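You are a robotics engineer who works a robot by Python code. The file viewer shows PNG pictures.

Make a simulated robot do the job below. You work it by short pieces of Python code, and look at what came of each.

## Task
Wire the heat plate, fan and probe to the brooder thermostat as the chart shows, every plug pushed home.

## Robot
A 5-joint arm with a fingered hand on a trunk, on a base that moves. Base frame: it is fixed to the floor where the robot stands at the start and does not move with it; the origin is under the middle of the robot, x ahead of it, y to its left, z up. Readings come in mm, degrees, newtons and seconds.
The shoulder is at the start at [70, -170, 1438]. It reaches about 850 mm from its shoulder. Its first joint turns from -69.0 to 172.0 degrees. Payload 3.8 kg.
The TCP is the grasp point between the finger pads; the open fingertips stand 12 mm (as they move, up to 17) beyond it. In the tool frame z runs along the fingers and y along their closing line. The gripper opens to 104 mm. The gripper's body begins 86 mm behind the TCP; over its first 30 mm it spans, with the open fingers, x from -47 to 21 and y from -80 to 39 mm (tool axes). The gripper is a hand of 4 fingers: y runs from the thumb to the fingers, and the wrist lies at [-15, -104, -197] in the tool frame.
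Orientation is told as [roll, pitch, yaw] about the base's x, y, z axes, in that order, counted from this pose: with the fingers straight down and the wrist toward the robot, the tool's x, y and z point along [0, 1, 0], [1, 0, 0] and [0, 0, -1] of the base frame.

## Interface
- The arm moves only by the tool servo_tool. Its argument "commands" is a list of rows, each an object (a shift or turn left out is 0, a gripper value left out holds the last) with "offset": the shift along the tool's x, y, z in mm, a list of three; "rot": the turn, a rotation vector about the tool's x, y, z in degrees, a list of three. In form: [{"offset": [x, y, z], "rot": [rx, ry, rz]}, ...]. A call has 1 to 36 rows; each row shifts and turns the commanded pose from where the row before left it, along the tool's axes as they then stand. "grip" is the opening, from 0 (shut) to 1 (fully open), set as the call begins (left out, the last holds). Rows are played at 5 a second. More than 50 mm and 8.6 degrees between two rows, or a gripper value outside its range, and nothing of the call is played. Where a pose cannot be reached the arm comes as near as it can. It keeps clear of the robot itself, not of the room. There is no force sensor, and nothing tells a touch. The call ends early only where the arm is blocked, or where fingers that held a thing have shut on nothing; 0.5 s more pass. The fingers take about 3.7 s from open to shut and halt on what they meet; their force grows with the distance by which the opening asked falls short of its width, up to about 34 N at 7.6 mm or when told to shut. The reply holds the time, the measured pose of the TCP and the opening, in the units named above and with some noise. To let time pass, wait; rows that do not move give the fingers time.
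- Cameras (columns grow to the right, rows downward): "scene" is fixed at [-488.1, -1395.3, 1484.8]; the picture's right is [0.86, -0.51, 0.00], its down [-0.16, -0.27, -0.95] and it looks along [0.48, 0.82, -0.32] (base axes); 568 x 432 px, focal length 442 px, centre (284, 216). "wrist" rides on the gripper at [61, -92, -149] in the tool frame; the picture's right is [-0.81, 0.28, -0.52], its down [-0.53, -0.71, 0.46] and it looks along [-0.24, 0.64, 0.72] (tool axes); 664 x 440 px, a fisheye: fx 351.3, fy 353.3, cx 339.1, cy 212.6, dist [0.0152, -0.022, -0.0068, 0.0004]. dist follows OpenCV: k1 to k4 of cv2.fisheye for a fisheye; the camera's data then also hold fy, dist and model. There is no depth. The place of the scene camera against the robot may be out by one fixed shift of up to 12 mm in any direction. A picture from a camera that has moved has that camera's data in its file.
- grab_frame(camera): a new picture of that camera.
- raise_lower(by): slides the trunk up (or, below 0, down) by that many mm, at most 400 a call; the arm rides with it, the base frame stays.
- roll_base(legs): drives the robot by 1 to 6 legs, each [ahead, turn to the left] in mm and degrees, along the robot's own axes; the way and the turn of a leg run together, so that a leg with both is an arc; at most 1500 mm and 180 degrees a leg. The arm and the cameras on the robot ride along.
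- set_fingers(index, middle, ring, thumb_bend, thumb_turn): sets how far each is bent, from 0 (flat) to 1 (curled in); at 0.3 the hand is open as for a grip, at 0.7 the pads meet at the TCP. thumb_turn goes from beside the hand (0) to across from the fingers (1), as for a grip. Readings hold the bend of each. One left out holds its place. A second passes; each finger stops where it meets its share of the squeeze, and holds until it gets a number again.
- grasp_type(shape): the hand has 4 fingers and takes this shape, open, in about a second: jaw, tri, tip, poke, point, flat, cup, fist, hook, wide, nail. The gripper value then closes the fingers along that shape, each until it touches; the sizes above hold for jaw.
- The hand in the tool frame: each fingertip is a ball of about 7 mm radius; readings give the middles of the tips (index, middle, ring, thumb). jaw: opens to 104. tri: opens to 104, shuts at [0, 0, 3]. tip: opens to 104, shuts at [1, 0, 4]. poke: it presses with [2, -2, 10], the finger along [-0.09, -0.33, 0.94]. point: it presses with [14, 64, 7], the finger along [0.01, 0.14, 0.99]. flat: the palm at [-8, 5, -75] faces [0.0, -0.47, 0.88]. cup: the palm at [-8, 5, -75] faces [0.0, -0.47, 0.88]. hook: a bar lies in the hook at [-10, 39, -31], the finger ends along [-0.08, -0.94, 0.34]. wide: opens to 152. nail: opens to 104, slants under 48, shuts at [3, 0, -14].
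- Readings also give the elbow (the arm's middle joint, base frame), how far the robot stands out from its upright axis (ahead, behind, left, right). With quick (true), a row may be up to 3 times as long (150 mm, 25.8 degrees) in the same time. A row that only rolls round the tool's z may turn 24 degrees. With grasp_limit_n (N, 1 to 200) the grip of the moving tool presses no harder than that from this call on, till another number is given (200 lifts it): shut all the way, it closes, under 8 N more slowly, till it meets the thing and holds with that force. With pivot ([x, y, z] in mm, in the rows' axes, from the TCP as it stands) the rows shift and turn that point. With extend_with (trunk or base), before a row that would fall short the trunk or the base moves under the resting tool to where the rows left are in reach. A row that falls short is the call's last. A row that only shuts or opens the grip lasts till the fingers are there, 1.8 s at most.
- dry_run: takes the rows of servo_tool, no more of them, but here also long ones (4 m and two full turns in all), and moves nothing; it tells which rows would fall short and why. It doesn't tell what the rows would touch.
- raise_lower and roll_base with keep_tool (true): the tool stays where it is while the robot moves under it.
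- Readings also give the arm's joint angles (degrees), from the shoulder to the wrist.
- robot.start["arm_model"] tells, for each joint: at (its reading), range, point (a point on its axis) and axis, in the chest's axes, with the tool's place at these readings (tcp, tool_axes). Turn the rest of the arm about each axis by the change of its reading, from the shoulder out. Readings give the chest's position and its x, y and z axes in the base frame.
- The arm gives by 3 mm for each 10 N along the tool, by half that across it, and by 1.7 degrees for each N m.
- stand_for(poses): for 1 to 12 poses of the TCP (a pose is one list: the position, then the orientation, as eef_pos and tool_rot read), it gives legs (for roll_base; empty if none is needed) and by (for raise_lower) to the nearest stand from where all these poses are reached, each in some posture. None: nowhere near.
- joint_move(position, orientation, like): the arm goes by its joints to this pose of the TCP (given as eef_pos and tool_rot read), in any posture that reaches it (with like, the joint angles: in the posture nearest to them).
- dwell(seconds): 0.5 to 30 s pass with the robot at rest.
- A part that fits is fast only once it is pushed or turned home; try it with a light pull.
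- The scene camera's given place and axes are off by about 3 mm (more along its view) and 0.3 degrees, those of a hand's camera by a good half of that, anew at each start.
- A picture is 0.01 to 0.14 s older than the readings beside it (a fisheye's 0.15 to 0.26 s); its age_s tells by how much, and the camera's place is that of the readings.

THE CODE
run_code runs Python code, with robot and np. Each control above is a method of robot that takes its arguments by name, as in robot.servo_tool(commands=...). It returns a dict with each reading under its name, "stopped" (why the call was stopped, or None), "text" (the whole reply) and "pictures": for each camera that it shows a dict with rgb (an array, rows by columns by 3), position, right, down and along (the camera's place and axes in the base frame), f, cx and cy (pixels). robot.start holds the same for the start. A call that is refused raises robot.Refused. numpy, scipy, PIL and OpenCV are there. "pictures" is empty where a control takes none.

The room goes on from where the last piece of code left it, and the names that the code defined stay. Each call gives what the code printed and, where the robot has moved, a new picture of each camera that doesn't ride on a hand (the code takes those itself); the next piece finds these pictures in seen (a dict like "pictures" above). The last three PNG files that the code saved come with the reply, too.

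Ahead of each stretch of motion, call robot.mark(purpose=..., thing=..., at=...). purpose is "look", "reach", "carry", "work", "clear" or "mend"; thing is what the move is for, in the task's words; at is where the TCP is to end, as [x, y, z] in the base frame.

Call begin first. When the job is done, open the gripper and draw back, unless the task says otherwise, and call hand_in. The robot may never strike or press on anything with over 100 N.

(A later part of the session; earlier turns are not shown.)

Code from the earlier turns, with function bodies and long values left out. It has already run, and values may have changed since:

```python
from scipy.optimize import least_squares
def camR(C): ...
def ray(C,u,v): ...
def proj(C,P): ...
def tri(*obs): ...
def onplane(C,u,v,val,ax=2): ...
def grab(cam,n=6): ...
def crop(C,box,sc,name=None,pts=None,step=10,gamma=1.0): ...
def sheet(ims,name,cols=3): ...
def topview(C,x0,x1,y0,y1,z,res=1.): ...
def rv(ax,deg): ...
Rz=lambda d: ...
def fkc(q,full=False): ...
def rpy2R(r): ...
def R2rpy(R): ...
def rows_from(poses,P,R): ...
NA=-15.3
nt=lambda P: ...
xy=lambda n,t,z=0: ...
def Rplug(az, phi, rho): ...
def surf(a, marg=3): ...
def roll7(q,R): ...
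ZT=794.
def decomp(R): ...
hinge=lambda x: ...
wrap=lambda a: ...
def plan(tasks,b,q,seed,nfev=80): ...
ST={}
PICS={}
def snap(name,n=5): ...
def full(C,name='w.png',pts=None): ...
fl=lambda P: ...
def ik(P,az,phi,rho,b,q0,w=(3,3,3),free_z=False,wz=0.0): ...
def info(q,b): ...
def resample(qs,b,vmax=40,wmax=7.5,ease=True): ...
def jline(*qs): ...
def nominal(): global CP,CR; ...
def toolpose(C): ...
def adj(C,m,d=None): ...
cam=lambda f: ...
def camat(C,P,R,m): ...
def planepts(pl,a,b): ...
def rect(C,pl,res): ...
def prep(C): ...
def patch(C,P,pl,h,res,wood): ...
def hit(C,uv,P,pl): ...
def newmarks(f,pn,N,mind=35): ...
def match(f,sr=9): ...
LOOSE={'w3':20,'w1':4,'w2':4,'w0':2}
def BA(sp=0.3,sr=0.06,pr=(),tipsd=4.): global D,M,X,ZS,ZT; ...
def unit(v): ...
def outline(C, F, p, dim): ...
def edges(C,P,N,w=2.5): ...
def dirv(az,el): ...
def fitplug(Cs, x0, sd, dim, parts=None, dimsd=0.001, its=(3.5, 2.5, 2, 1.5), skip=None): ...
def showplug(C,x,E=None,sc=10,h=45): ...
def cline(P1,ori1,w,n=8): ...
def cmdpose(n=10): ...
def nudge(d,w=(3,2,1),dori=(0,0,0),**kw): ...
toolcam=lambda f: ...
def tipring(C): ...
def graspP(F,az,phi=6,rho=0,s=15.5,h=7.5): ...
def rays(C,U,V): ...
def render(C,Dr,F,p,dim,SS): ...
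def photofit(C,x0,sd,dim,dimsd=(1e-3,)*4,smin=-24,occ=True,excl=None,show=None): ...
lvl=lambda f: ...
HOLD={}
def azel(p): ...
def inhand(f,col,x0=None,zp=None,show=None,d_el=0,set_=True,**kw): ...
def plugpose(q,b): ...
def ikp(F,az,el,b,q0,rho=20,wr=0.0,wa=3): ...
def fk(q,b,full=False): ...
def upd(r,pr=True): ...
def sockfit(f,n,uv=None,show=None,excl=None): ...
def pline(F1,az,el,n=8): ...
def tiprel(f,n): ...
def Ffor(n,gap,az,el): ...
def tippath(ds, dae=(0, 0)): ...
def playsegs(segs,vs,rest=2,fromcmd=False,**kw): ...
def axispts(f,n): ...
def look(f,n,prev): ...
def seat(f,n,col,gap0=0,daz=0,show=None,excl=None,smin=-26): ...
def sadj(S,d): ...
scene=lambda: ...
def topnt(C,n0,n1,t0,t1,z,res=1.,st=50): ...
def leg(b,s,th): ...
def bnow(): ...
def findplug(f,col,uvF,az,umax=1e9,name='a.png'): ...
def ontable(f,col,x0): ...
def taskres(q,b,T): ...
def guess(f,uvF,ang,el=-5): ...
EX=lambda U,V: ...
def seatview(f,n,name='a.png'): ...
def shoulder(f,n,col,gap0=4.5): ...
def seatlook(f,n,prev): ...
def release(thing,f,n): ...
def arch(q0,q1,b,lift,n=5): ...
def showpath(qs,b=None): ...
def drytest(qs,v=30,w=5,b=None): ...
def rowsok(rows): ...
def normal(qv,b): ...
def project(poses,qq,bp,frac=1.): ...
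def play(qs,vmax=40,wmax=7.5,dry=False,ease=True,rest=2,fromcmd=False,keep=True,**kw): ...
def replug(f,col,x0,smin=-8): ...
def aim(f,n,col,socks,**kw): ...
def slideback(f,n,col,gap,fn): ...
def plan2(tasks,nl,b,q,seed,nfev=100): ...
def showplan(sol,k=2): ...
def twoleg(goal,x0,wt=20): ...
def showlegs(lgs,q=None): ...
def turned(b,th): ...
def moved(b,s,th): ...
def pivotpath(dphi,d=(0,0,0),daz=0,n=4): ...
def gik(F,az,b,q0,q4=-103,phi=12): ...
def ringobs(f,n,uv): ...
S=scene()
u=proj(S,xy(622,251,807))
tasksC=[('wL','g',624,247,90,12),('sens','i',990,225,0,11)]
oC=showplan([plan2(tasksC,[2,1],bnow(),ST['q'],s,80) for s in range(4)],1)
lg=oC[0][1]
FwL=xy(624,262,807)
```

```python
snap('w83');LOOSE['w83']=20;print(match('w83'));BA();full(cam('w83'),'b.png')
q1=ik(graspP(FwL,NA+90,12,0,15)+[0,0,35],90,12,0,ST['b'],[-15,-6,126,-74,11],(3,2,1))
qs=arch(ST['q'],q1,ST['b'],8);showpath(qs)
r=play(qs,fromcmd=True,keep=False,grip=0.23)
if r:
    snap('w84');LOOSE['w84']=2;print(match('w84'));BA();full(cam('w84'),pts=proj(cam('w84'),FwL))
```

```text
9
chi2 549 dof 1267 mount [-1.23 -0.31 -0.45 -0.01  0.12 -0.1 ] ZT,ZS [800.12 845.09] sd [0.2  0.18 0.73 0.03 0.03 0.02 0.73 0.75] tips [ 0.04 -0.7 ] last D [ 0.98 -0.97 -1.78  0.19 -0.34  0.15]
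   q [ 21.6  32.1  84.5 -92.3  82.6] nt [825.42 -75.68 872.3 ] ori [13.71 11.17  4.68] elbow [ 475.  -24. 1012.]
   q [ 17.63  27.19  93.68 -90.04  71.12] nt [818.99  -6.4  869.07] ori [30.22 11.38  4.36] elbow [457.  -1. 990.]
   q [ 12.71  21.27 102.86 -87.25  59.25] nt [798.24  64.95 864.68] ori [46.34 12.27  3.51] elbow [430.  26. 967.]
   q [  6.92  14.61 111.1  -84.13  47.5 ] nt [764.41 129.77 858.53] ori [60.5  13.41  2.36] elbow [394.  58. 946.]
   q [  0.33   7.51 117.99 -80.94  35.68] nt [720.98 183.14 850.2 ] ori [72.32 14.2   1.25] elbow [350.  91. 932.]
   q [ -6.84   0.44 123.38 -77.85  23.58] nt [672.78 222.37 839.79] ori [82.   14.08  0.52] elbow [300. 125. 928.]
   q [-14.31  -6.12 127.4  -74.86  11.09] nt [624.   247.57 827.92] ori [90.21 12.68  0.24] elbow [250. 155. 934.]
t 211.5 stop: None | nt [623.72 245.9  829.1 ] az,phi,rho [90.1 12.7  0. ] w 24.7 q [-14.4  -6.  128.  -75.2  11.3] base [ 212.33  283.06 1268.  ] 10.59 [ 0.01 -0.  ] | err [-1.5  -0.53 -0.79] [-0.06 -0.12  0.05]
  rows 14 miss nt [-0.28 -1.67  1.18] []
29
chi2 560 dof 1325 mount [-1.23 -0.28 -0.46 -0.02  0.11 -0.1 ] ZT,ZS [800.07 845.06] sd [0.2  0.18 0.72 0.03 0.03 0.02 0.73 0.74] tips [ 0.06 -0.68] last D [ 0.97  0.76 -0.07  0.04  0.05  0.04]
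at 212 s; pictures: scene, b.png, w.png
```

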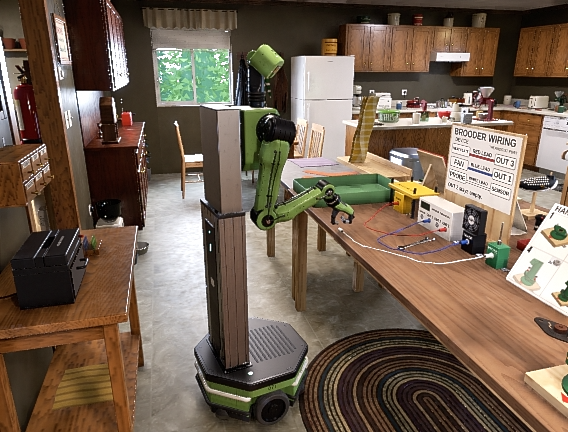

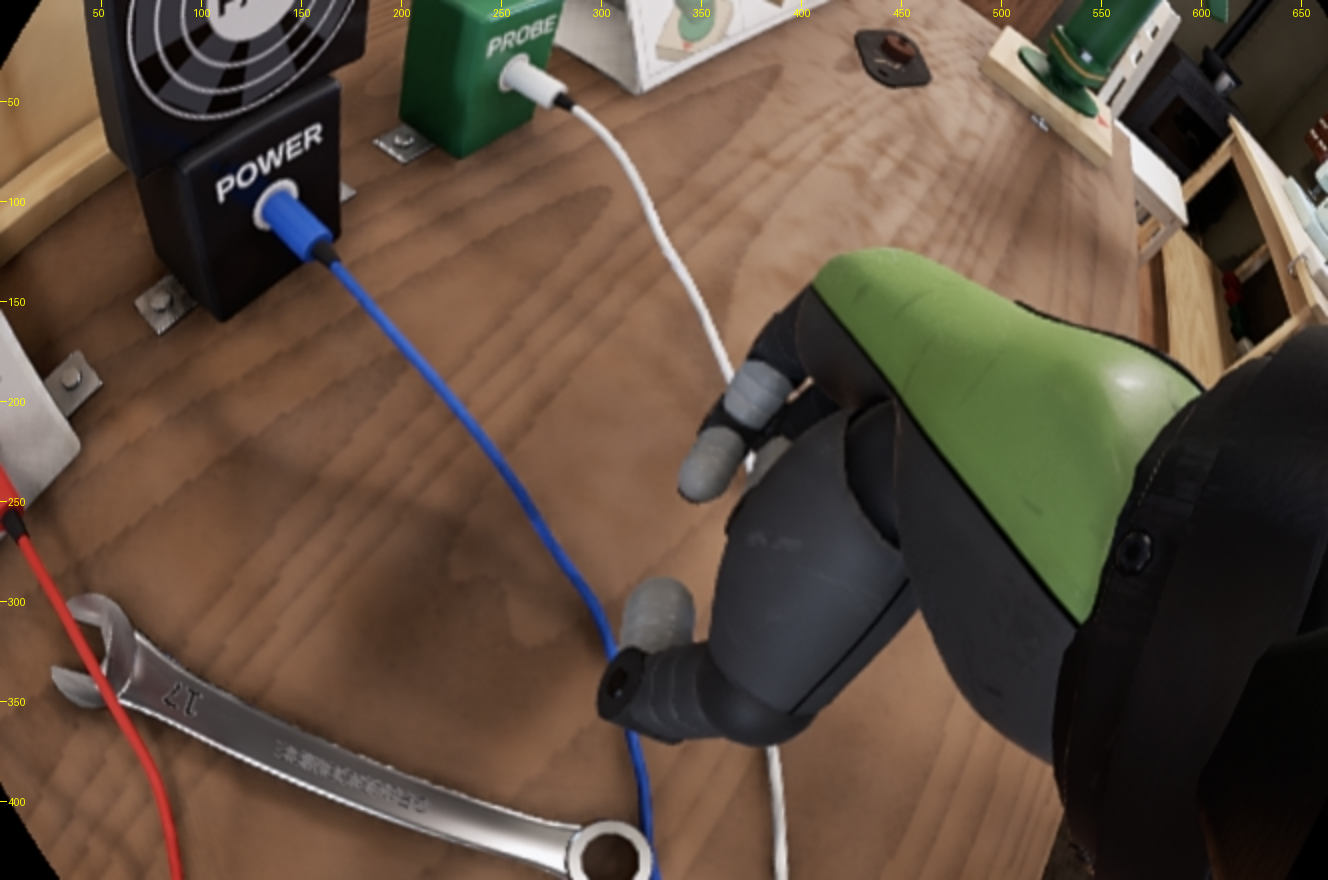

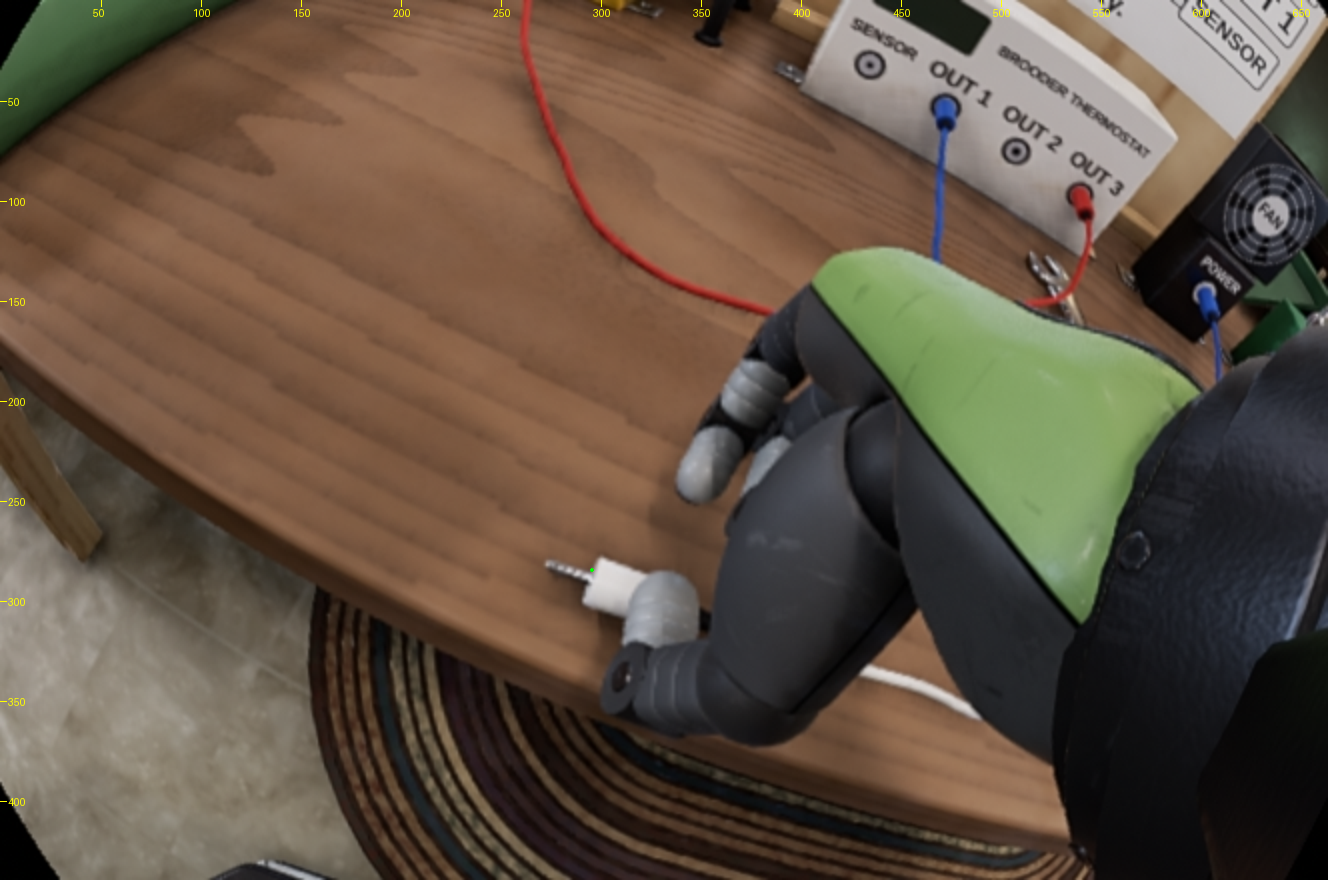

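```python
print(sockfit('w84','sens'),sockfit('w84','o2'));BA(pr=['sens','o2'])
xl=findplug('w84','w',(296,289),93,umax=311,name='b.png');xl2=replug('w84','w',xl)
C=cam('w84');print('to go',nt(graspP(xl2[:3],xl2[3],12,0,15)-C['Pt']))
print('spanner',nt(onplane(cam('w83'),304,430,808)),nt(onplane(cam('w83'),44,325,806)))
```

```text
('w84', 'sens', array([ 0.03, -0.  ]), np.float64(4.7)) ('w84', 'o2', array([-0.04,  0.03]), np.float64(6.0))
chi2 560 dof 1329 mount [-1.23 -0.28 -0.46 -0.02  0.11 -0.1 ] ZT,ZS [800.07 845.06] sd [0.2  0.18 0.72 0.03 0.03 0.02 0.73 0.74] tips [ 0.06 -0.68] last D [ 0.97  0.75 -0.07  0.04  0.05  0.04]
  o2 [1014.36  105.06  845.03] [[-0.0, -0.0], [-0.0, -0.0], [-0.0, 0.1], [0.0, -0.0], [-0.1, -0.0], [0.0, -0.1], [-0.0, -0.0]]
  sens [1013.9   225.05  845.08] [[0.0, 0.0], [0.0, 0.0], [0.0, 0.1], [0.0, 0.0], [0.0, -0.0], [-0.1, 0.1], [0.0, 0.0]]
edge [621.12 260.97 807.07] 93.17155143768376 0.244784796392171 | photo [620.99 261.13 807.07] 94.40811868152939 2.233702285698357
plug [621.07 260.95 807.08] 93.49692301818483 tool at [624.4  247.24 829.25] F in tool [ 8.49 -3.27 24.65]
to go [ -2.46  -0.7  -36.38]
spanner [779.85  -9.45 808.  ] [952.07  55.23 806.  ]
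at 212 s; pictures: b.png, a.png
```

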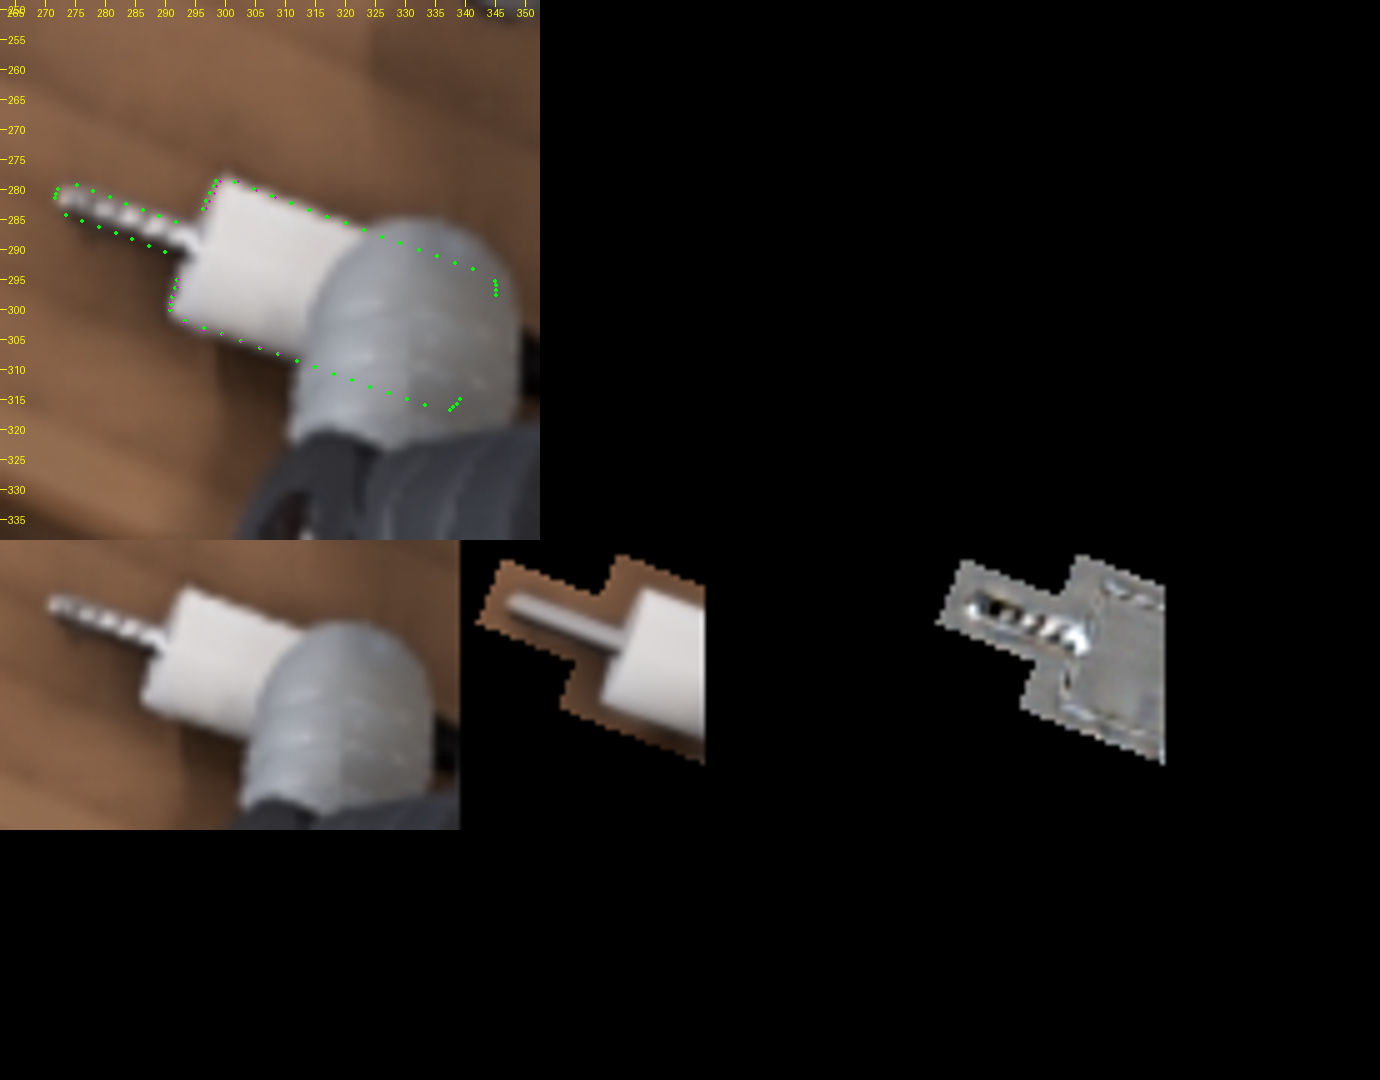

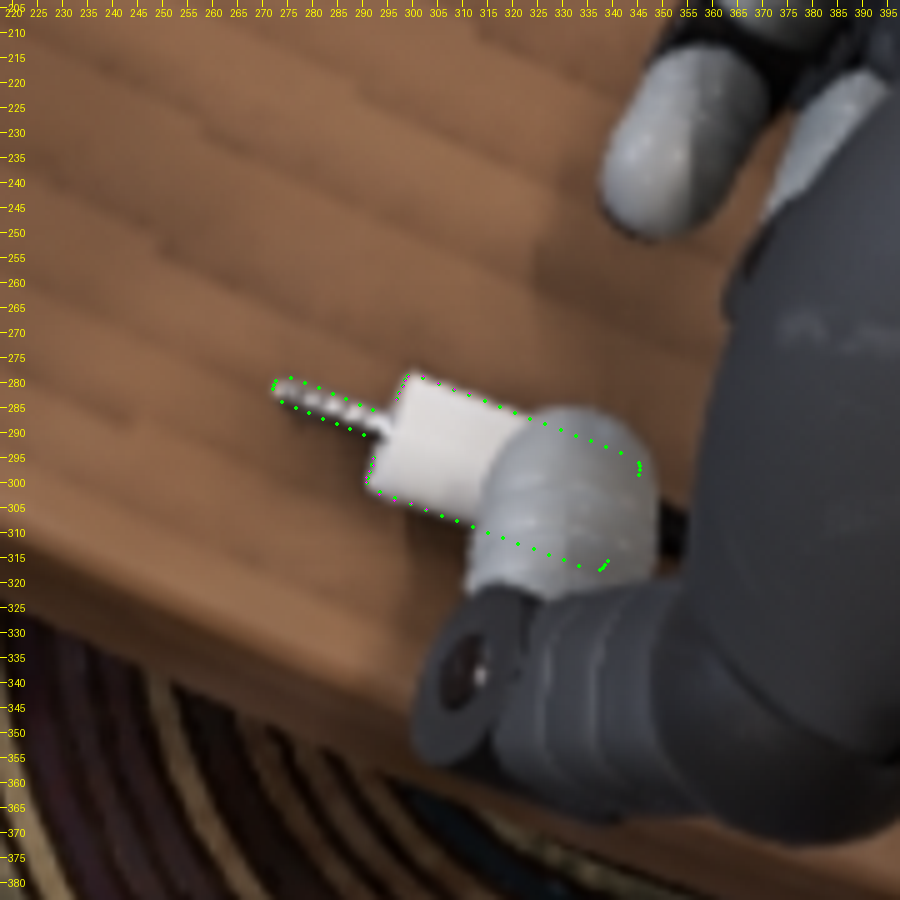

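```python
newmarks('w84','tab',15,30)
d=graspP(xl2[:3],xl2[3],13,0.3,15)-C['Pt']
qs=cline(ST['P']+[d[0],d[1],-18],[92.5,12,0],(2,2,1),4)
for dz in np.linspace(-18,d[2]-1.2,4)[1:]: qs.append(ik(ST['P']+[d[0],d[1],dz],92.5,12,0,ST['b'],qs[-1],(2,2,1)))
print(info(qs[-1],ST['b']))
r=play(qs,vmax=8,rest=1)
assert r and abs(ST['P'][2]-793)<2.5
r=upd(robot.servo_tool(commands=[{'offset':[0,0,0]}]*2,grip=0,grasp_limit_n=6));print(r['fingertips'])
snap('w85');LOOSE['w85']=2;print(match('w85'));BA();ontable('w85','w',xl2)
```

```text
q [-16.28  -5.85 121.89 -67.3    8.84] nt [621.17 245.46 791.54] ori [91.83 11.04 -0.2 ] elbow [239. 150. 935.]
t 213.3 stop: None | nt [620.22 246.18 792.4 ] az,phi,rho [92.  10.9 -0.1] w 24.7 q [-16.1  -5.8 121.8 -67.5   8.7] base [ 209.59  283.24 1268.6 ] 10.59 [-0.   -0.03] | err [-0.42 -0.01 -0.76] [0.02 0.06 0.01]
  rows 7 miss nt [-0.95  0.73  0.86] []
t 215.0 stop: None | nt [620.76 246.12 792.4 ] az,phi,rho [92.  10.9 -0.3] w 8.5 q [-16.2  -5.8 121.8 -67.3   8.7] base [ 209.83  283.1  1268.6 ] 10.58 [ 0.01 -0.02] | err [ 0.14  0.   -0.47] [-0.02 -0.05  0.04]
[[4.3, 10.5, -14.2], [-8.3, -4.0, -54.4], [-24.7, -6.7, -62.0], [2.6, -13.9, -14.6]]
27
chi2 565 dof 1383 mount [-1.25 -0.27 -0.52 -0.02  0.11 -0.11] ZT,ZS [800.1  845.08] sd [0.2  0.18 0.72 0.03 0.03 0.02 0.73 0.74] tips [ 0.   -0.67] last D [ 0.55 -0.27  0.09 -0.02  0.06 -0.  ]
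on table: F [16.91  1.52 10.89] [  4.87 -10.89] zp 13.618052916504165 4.633432485229277
at 215 s; pictures: scene, a.png
```

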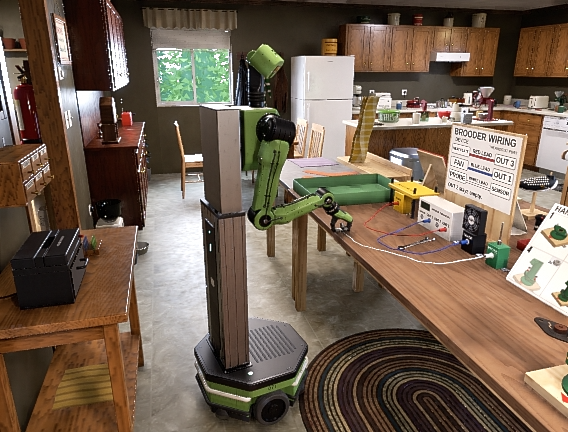

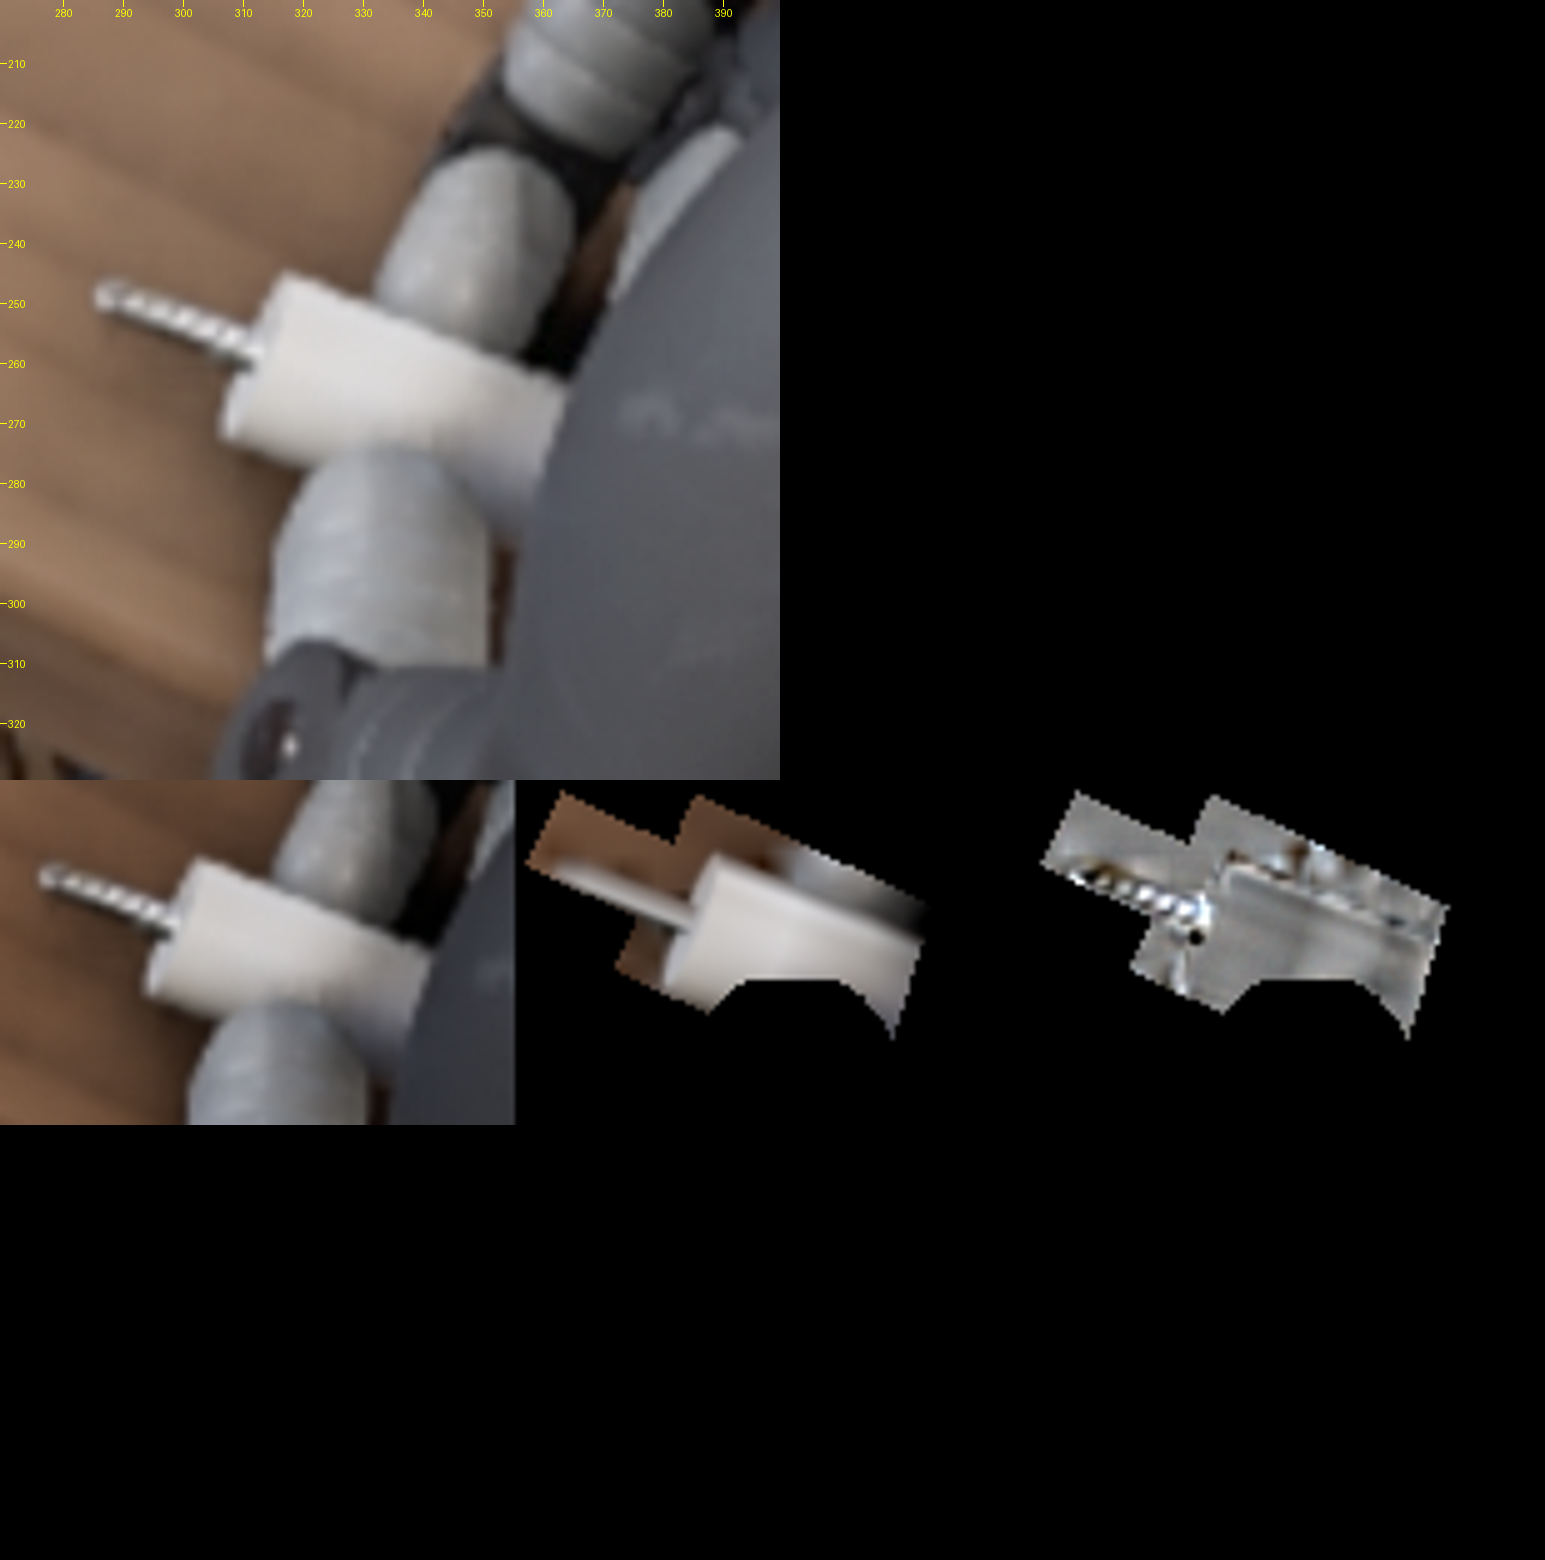

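```python
C=cam('w85');F_=C['Pt']+C['Rt']@HOLD['F'];ontable('w85','w',np.r_[F_,azel(C['Rt']@HOLD['p'])[0],0])
oS=showplan([plan2([('sens','i',985,225,-3,10)],[1],bnow(),ST['q'],s,80) for s in range(3)],1)
lgS=oS[0][1][0];zS=oS[0][2][3]
b0=ST['b'].copy();b0[3]=zS;b1=moved(b0,*lgS)
qS=ikp(Ffor('sens',45,0,0)+[0,0,5],0,0,b1,oS[0][3]);print(info(qS,b1))
print('home',info(ikp(Ffor('sens',-12,0,0),0,0,b1,qS),b1))
def apex(P,az,b,q0):
    def res(x):
        Pq,R=fk(x,b);a,f,ro=decomp(R);return np.r_[(Pq-P)*1,wrap(a-az)*.3,(f-18)*.5,(ro-10)*.2,hinge(-108-x[3])*5]
    return least_squares(res,q0).x
qA=apex(xy(835,235,1045),45,b1,qS);print('apex',info(qA,b1))
PR=xy(979,-240,845)
def chord(qs,b):
    for q in np.array(qs)[np.linspace(0,len(qs)-1,7).astype(int)]:
        F,p,_=plugpose(q,b);print('  ',info(q,b),'chord',round(np.linalg.norm(F-p*37-PR)))
chord(jline(ST['q'],qA),b0);chord(jline(qA,qS),b1)
```

```text
on table: F [17.01  2.24 10.87] [  4.19 -10.9 ] zp 13.617405183328966 2.9046558601740187
[2.9, 2.9, 2.9]
2.9
  sens [[112.0, 16.0]] [ 321.  317. 1344.] 26 [ 28.  19.  62. -88. 116.] [-3.  10.  22.8]
q [ 20.49  18.42  74.73 -95.74 118.69] nt [940.11 228.87 836.75] ori [-4.43  9.28 21.77] elbow [ 627.  162. 1053.]
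home q [ 32.27  18.69  54.27 -86.01 115.37] nt [997.11 229.52 831.86] ori [-4.48  9.16 23.25] elbow [ 678.  186. 1088.]
apex q [  -0.08   30.66  139.65 -108.03   81.54] nt [ 835.06  234.94 1044.82] ori [50.79 21.74 -0.84] elbow [ 557.   54. 1052.]
   q [-16.2  -5.8 121.8 -67.3   8.7] nt [620.76 246.12 868.02] ori [91.96 10.91 -0.25] elbow [ 239.  151. 1011.] chord 587
   q [-13.72  -0.19 124.55 -73.57  19.91] nt [634.17 218.01 887.95] ori [84.76 12.09  1.42] elbow [ 259.  121. 1007.] chord 559
   q [-10.83   6.35 127.75 -80.88  32.98] nt [649.21 185.12 914.82] ori [75.5  13.14  2.59] elbow [ 283.   86. 1007.] chord 530
   q [ -8.35  11.96 130.5  -87.14  44.19] nt [661.09 156.95 940.78] ori [66.91 14.07  2.8 ] elbow [ 304.   57. 1011.] chord 509
   q [ -5.45  18.5  133.7  -94.45  57.26] nt [673.12 124.2  974.27] ori [56.26 15.68  2.14] elbow [ 329.   23. 1021.] chord 490
   q [  -2.97   24.11  136.45 -100.72   68.47] nt [ 681.3    96.26 1005.54] ori [46.7  17.86  0.94] elbow [ 349.   -4. 1033.] chord 479
   q [  -0.08   30.66  139.65 -108.03   81.54] nt [ 687.57   63.9  1044.82] ori [35.14 21.74 -0.84] elbow [ 371.  -35. 1052.] chord 474
   q [  -0.08   30.66  139.65 -108.03   81.54] nt [ 835.06  234.94 1044.82] ori [50.79 21.74 -0.84] elbow [ 557.   54. 1052.] chord 526
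   q [   3.09   28.77  129.66 -106.14   87.25] nt [ 865.78  231.6  1015.55] ori [42.51 22.13  4.08] elbow [ 567.   70. 1048.] chord 506
   q [   6.78   26.58  118.01 -103.93   93.92] nt [895.66 227.67 979.3 ] ori [32.86 21.45  9.5 ] elbow [ 579.   89. 1046.] chord 486
   q [   9.95   24.69  108.02 -102.04   99.64] nt [915.58 225.12 946.82] ori [24.48 19.9  13.66] elbow [ 590.  105. 1045.] chord 474
   q [ 13.64  22.5   96.37 -99.84 106.3 ] nt [931.68 223.94 907.99] ori [14.49 17.01 17.67] elbow [ 603.  125. 1046.] chord 465
   q [ 16.8   20.61  86.38 -97.95 112.02] nt [939.09 224.96 874.66] ori [ 5.77 13.74 20.17] elbow [ 614.  142. 1048.] chord 464
   q [ 20.49  18.42  74.73 -95.74 118.69] nt [940.11 228.87 836.75] ori [-4.43  9.28 21.77] elbow [ 627.  162. 1053.] chord 469
at 215 s; pictures: a.png
```

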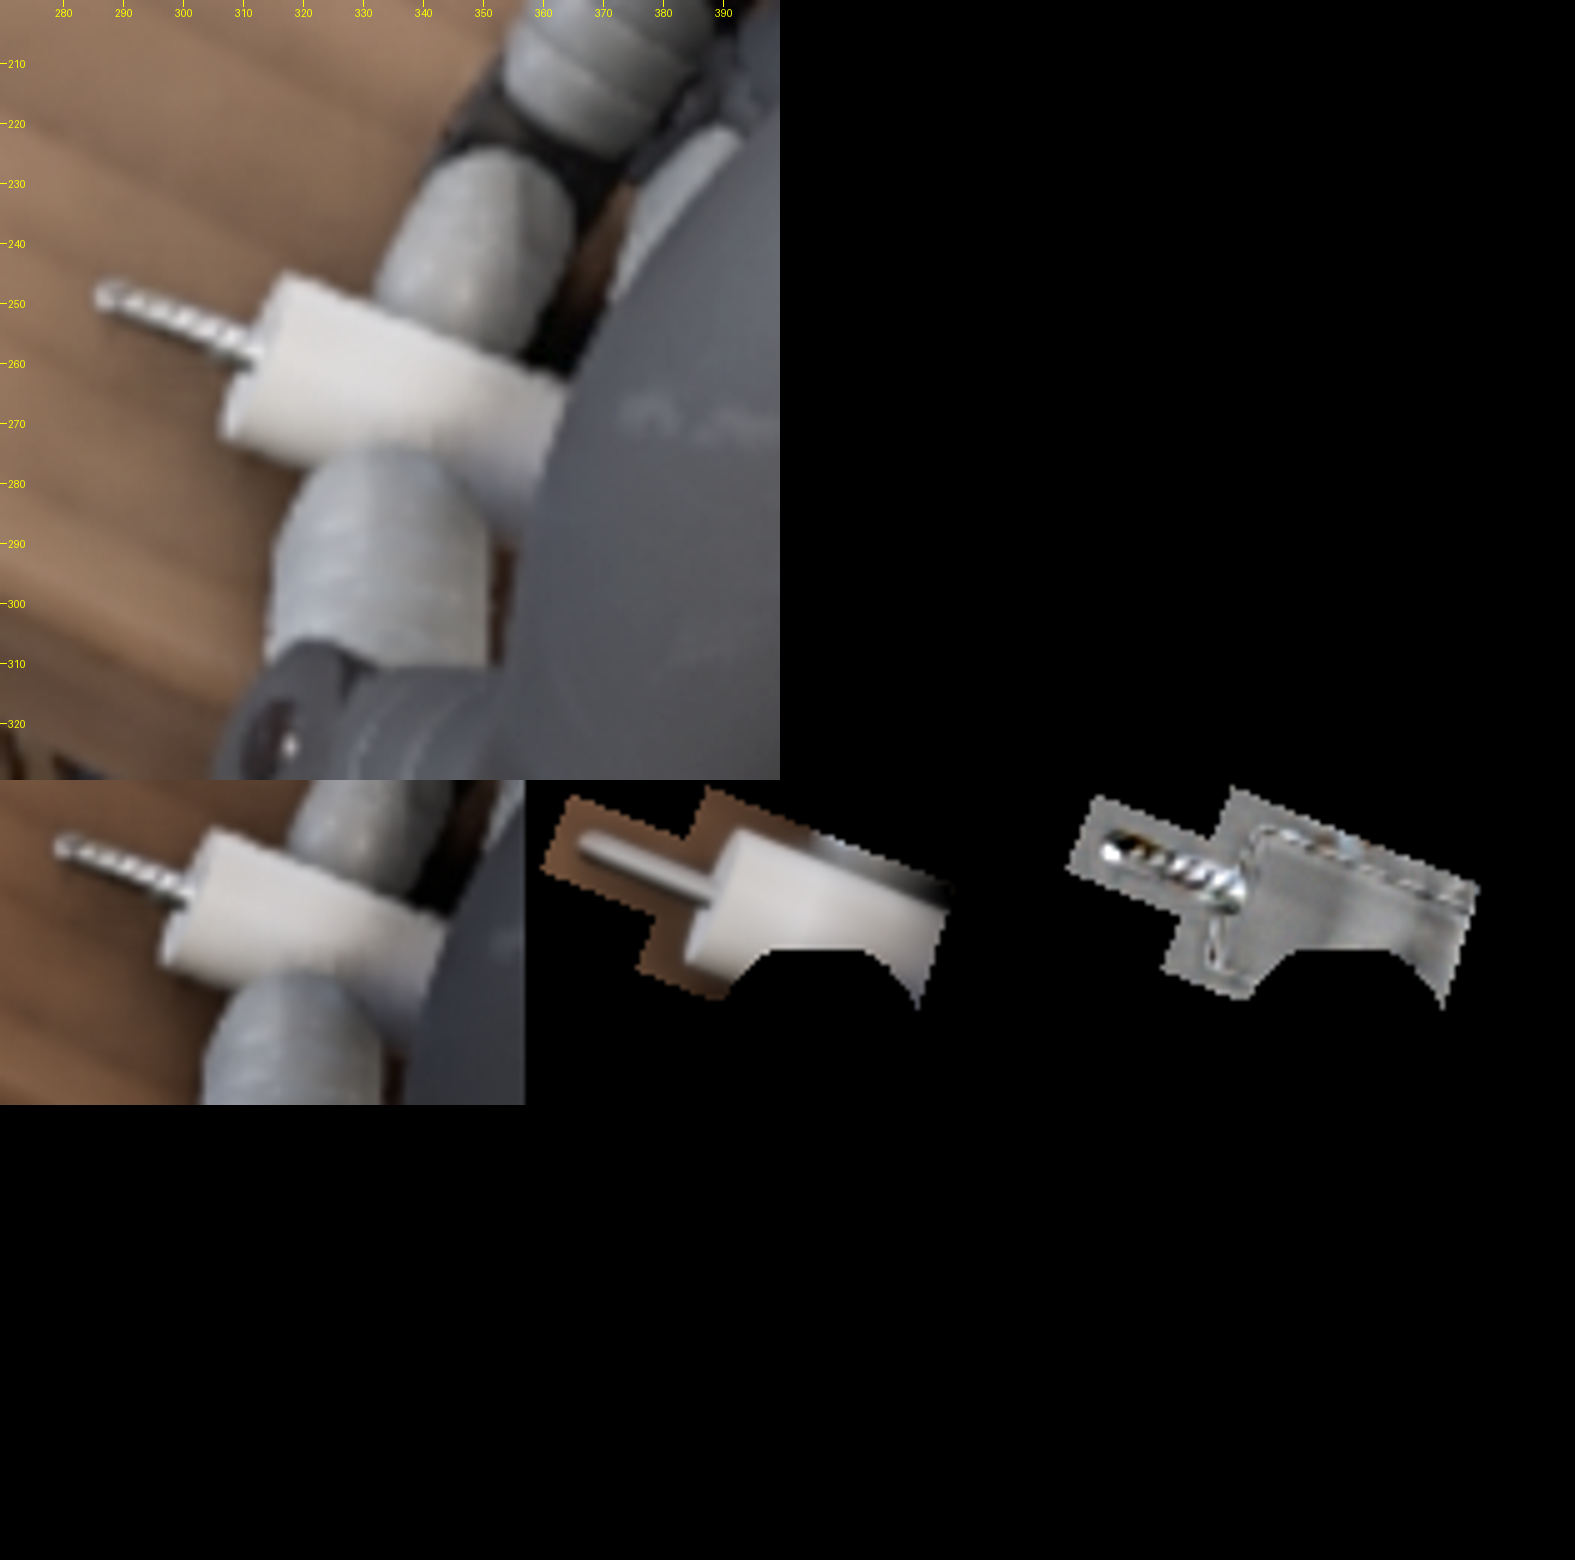

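```python
def apex(P,az,b,q0):
    def res(x):
        Pq,R=fk(x,b);a,f,ro=decomp(R);return np.r_[(Pq-P)*1,wrap(a-az)*.3,(f-18)*.5,(ro-10)*.2,hinge(-108-x[3])*5,hinge(x[2]-132)*5]
    return least_squares(res,q0).x
qA=apex(xy(850,245,1040),45,b1,qS);print('apex',info(qA,b1))
robot.mark(purpose='carry',thing='white lead, left plug to SENSOR',at=fl(xy(985,229,832)))
r=upd(robot.raise_lower(by=70.0))
assert r['gripper_width']>7
qs=arch(ST['q'],qA,ST['b'],28);chord(qs,ST['b'])
r=play(qs,vmax=28,wmax=6.5,fromcmd=True,keep=False,rest=0,grip=0,grasp_limit_n=8)
S=scene();crop(S,(300,120,530,320),4.5,'s.png',step=50)
```

```text
apex q [   5.79   27.05  133.01 -108.36   67.2 ] nt [ 855.51  245.82 1035.81] ori [58.47 14.5  -0.96] elbow [ 576.   84. 1046.]
t 216.4 stop: None | nt [621.51 246.02 859.7 ] az,phi,rho [92.  10.9 -0.1] w 9.6 q [-16.3  -5.9 121.4 -67.    8.7] base [ 210.44  283.17 1337.7 ] 10.59 [0.01 0.01] | err [ 1.21 -1.23  0.56] [-0.1  -0.07  0.05]
   q [-16.3  -5.9 121.4 -67.    8.7] nt [621.51 246.02 859.7 ] ori [91.95 10.98 -0.01] elbow [ 240.  151. 1006.] chord 586
   q [-12.17  -0.92 125.64 -73.31  17.79] nt [649.45 223.24 899.2 ] ori [86.24 12.25 -1.53] elbow [ 269.  126. 1000.] chord 555
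   q [ -7.73   4.77 129.12 -79.96  27.39] nt [673.86 197.17 937.65] ori [79.81 13.33 -2.74] elbow [301.  98. 999.] chord 528
   q [ -3.47  10.67 131.47 -86.76  37.09] nt [692.54 168.42 970.31] ori [72.54 14.09 -3.22] elbow [ 333.   69. 1003.] chord 505
   q [  0.3   16.5  132.73 -93.79  46.94] nt [705.12 136.74 995.86] ori [64.02 14.47 -2.85] elbow [ 360.   40. 1013.] chord 484
   q [   3.39   22.    133.1  -101.02   56.97] nt [ 711.46  102.77 1014.87] ori [54.06 14.51 -1.9 ] elbow [ 383.   12. 1026.] chord 466
   q [   5.79   27.05  133.01 -108.36   67.2 ] nt [ 712.01   68.07 1030.05] ori [42.82 14.48 -0.94] elbow [ 399.  -12. 1040.] chord 453
t 219.3 stop: None | nt [ 713.8    68.58 1030.4 ] az,phi,rho [42.8 14.7 -1. ] w 9.6 q [   5.8   27.1  132.7 -107.8   67.4] base [ 210.08  282.96 1337.7 ] 10.59 [ 0.02 -0.01] | err [ 1.43 -0.3   1.09] [0.04 0.11 0.02]
  rows 12 miss nt [1.79 0.51 0.35] []
at 220 s; pictures: scene, s.png
```

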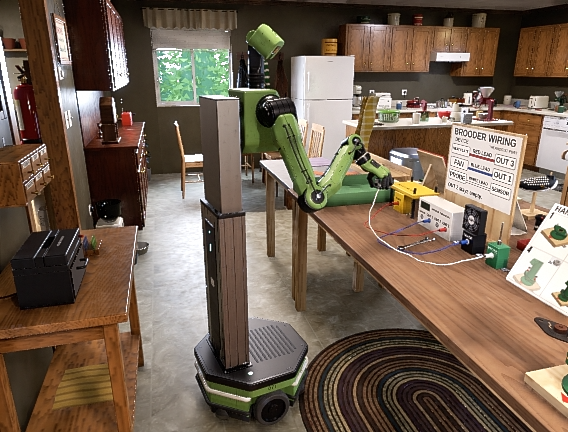

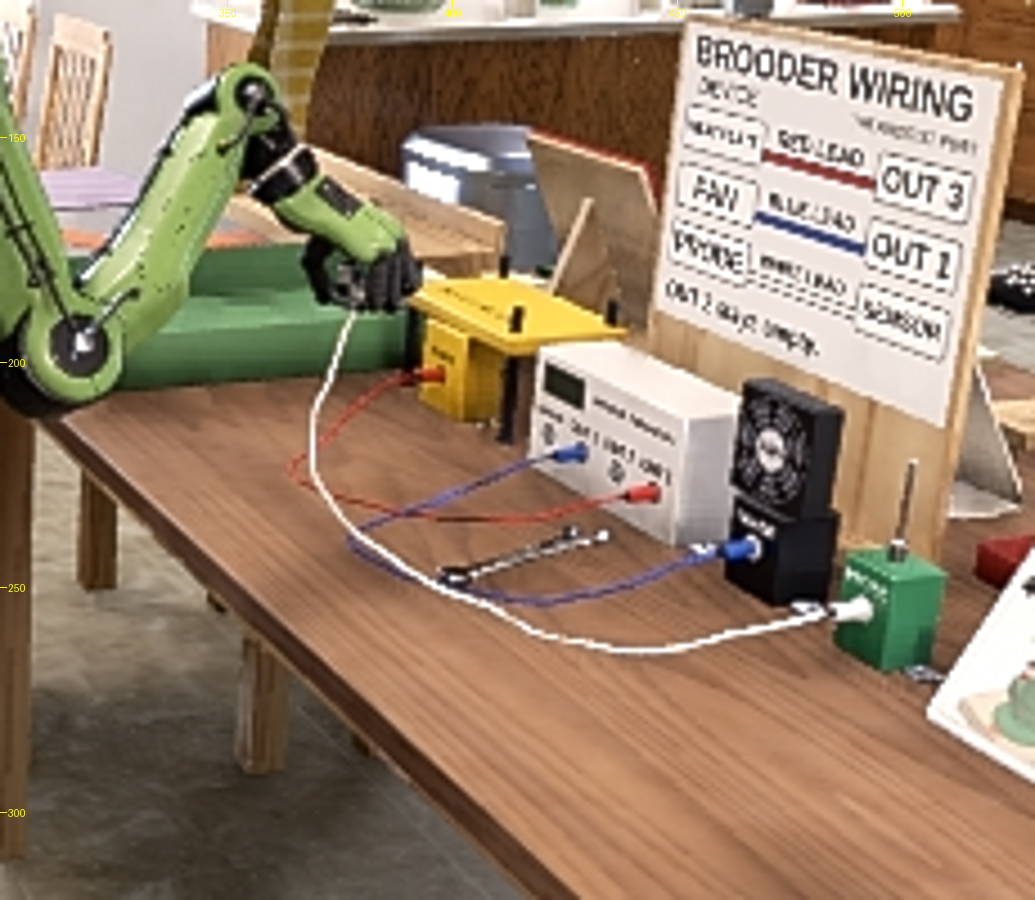

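```python
r=upd(robot.roll_base(legs=[fl(lgS)]))
S=scene();crop(S,(300,120,530,320),4.5,'s.png',step=50)
snap('w86');LOOSE['w86']=20;full(PICS['w86']);sh=[]
inhand('w86','w',show=sh,set_=False);sheet([crop(cam('w86'),(270,200,400,330),6,gamma=.7)]+sh,'a.png',1)
```

```text
t 221.6 stop: None | nt [ 856.9   240.54 1032.7 ] az,phi,rho [58.8 14.6 -0.9] w 9.6 q [   7.2   26.5  129.6 -106.7   66. ] base [ 299.72  306.97 1340.8 ] 26.34 [ 0.1  -0.85] | err [ 0.68 -0.41 -0.08] [-0.06  0.13  0.03]
w86 F [17.1   2.58 11.9 ] az,el [ 4.02 -6.85] pinch [ 2.8   1.57 13.62] tip [30.96  3.55 10.23] rms 3.04
at 222 s; pictures: scene, s.png, w.png, a.png
```

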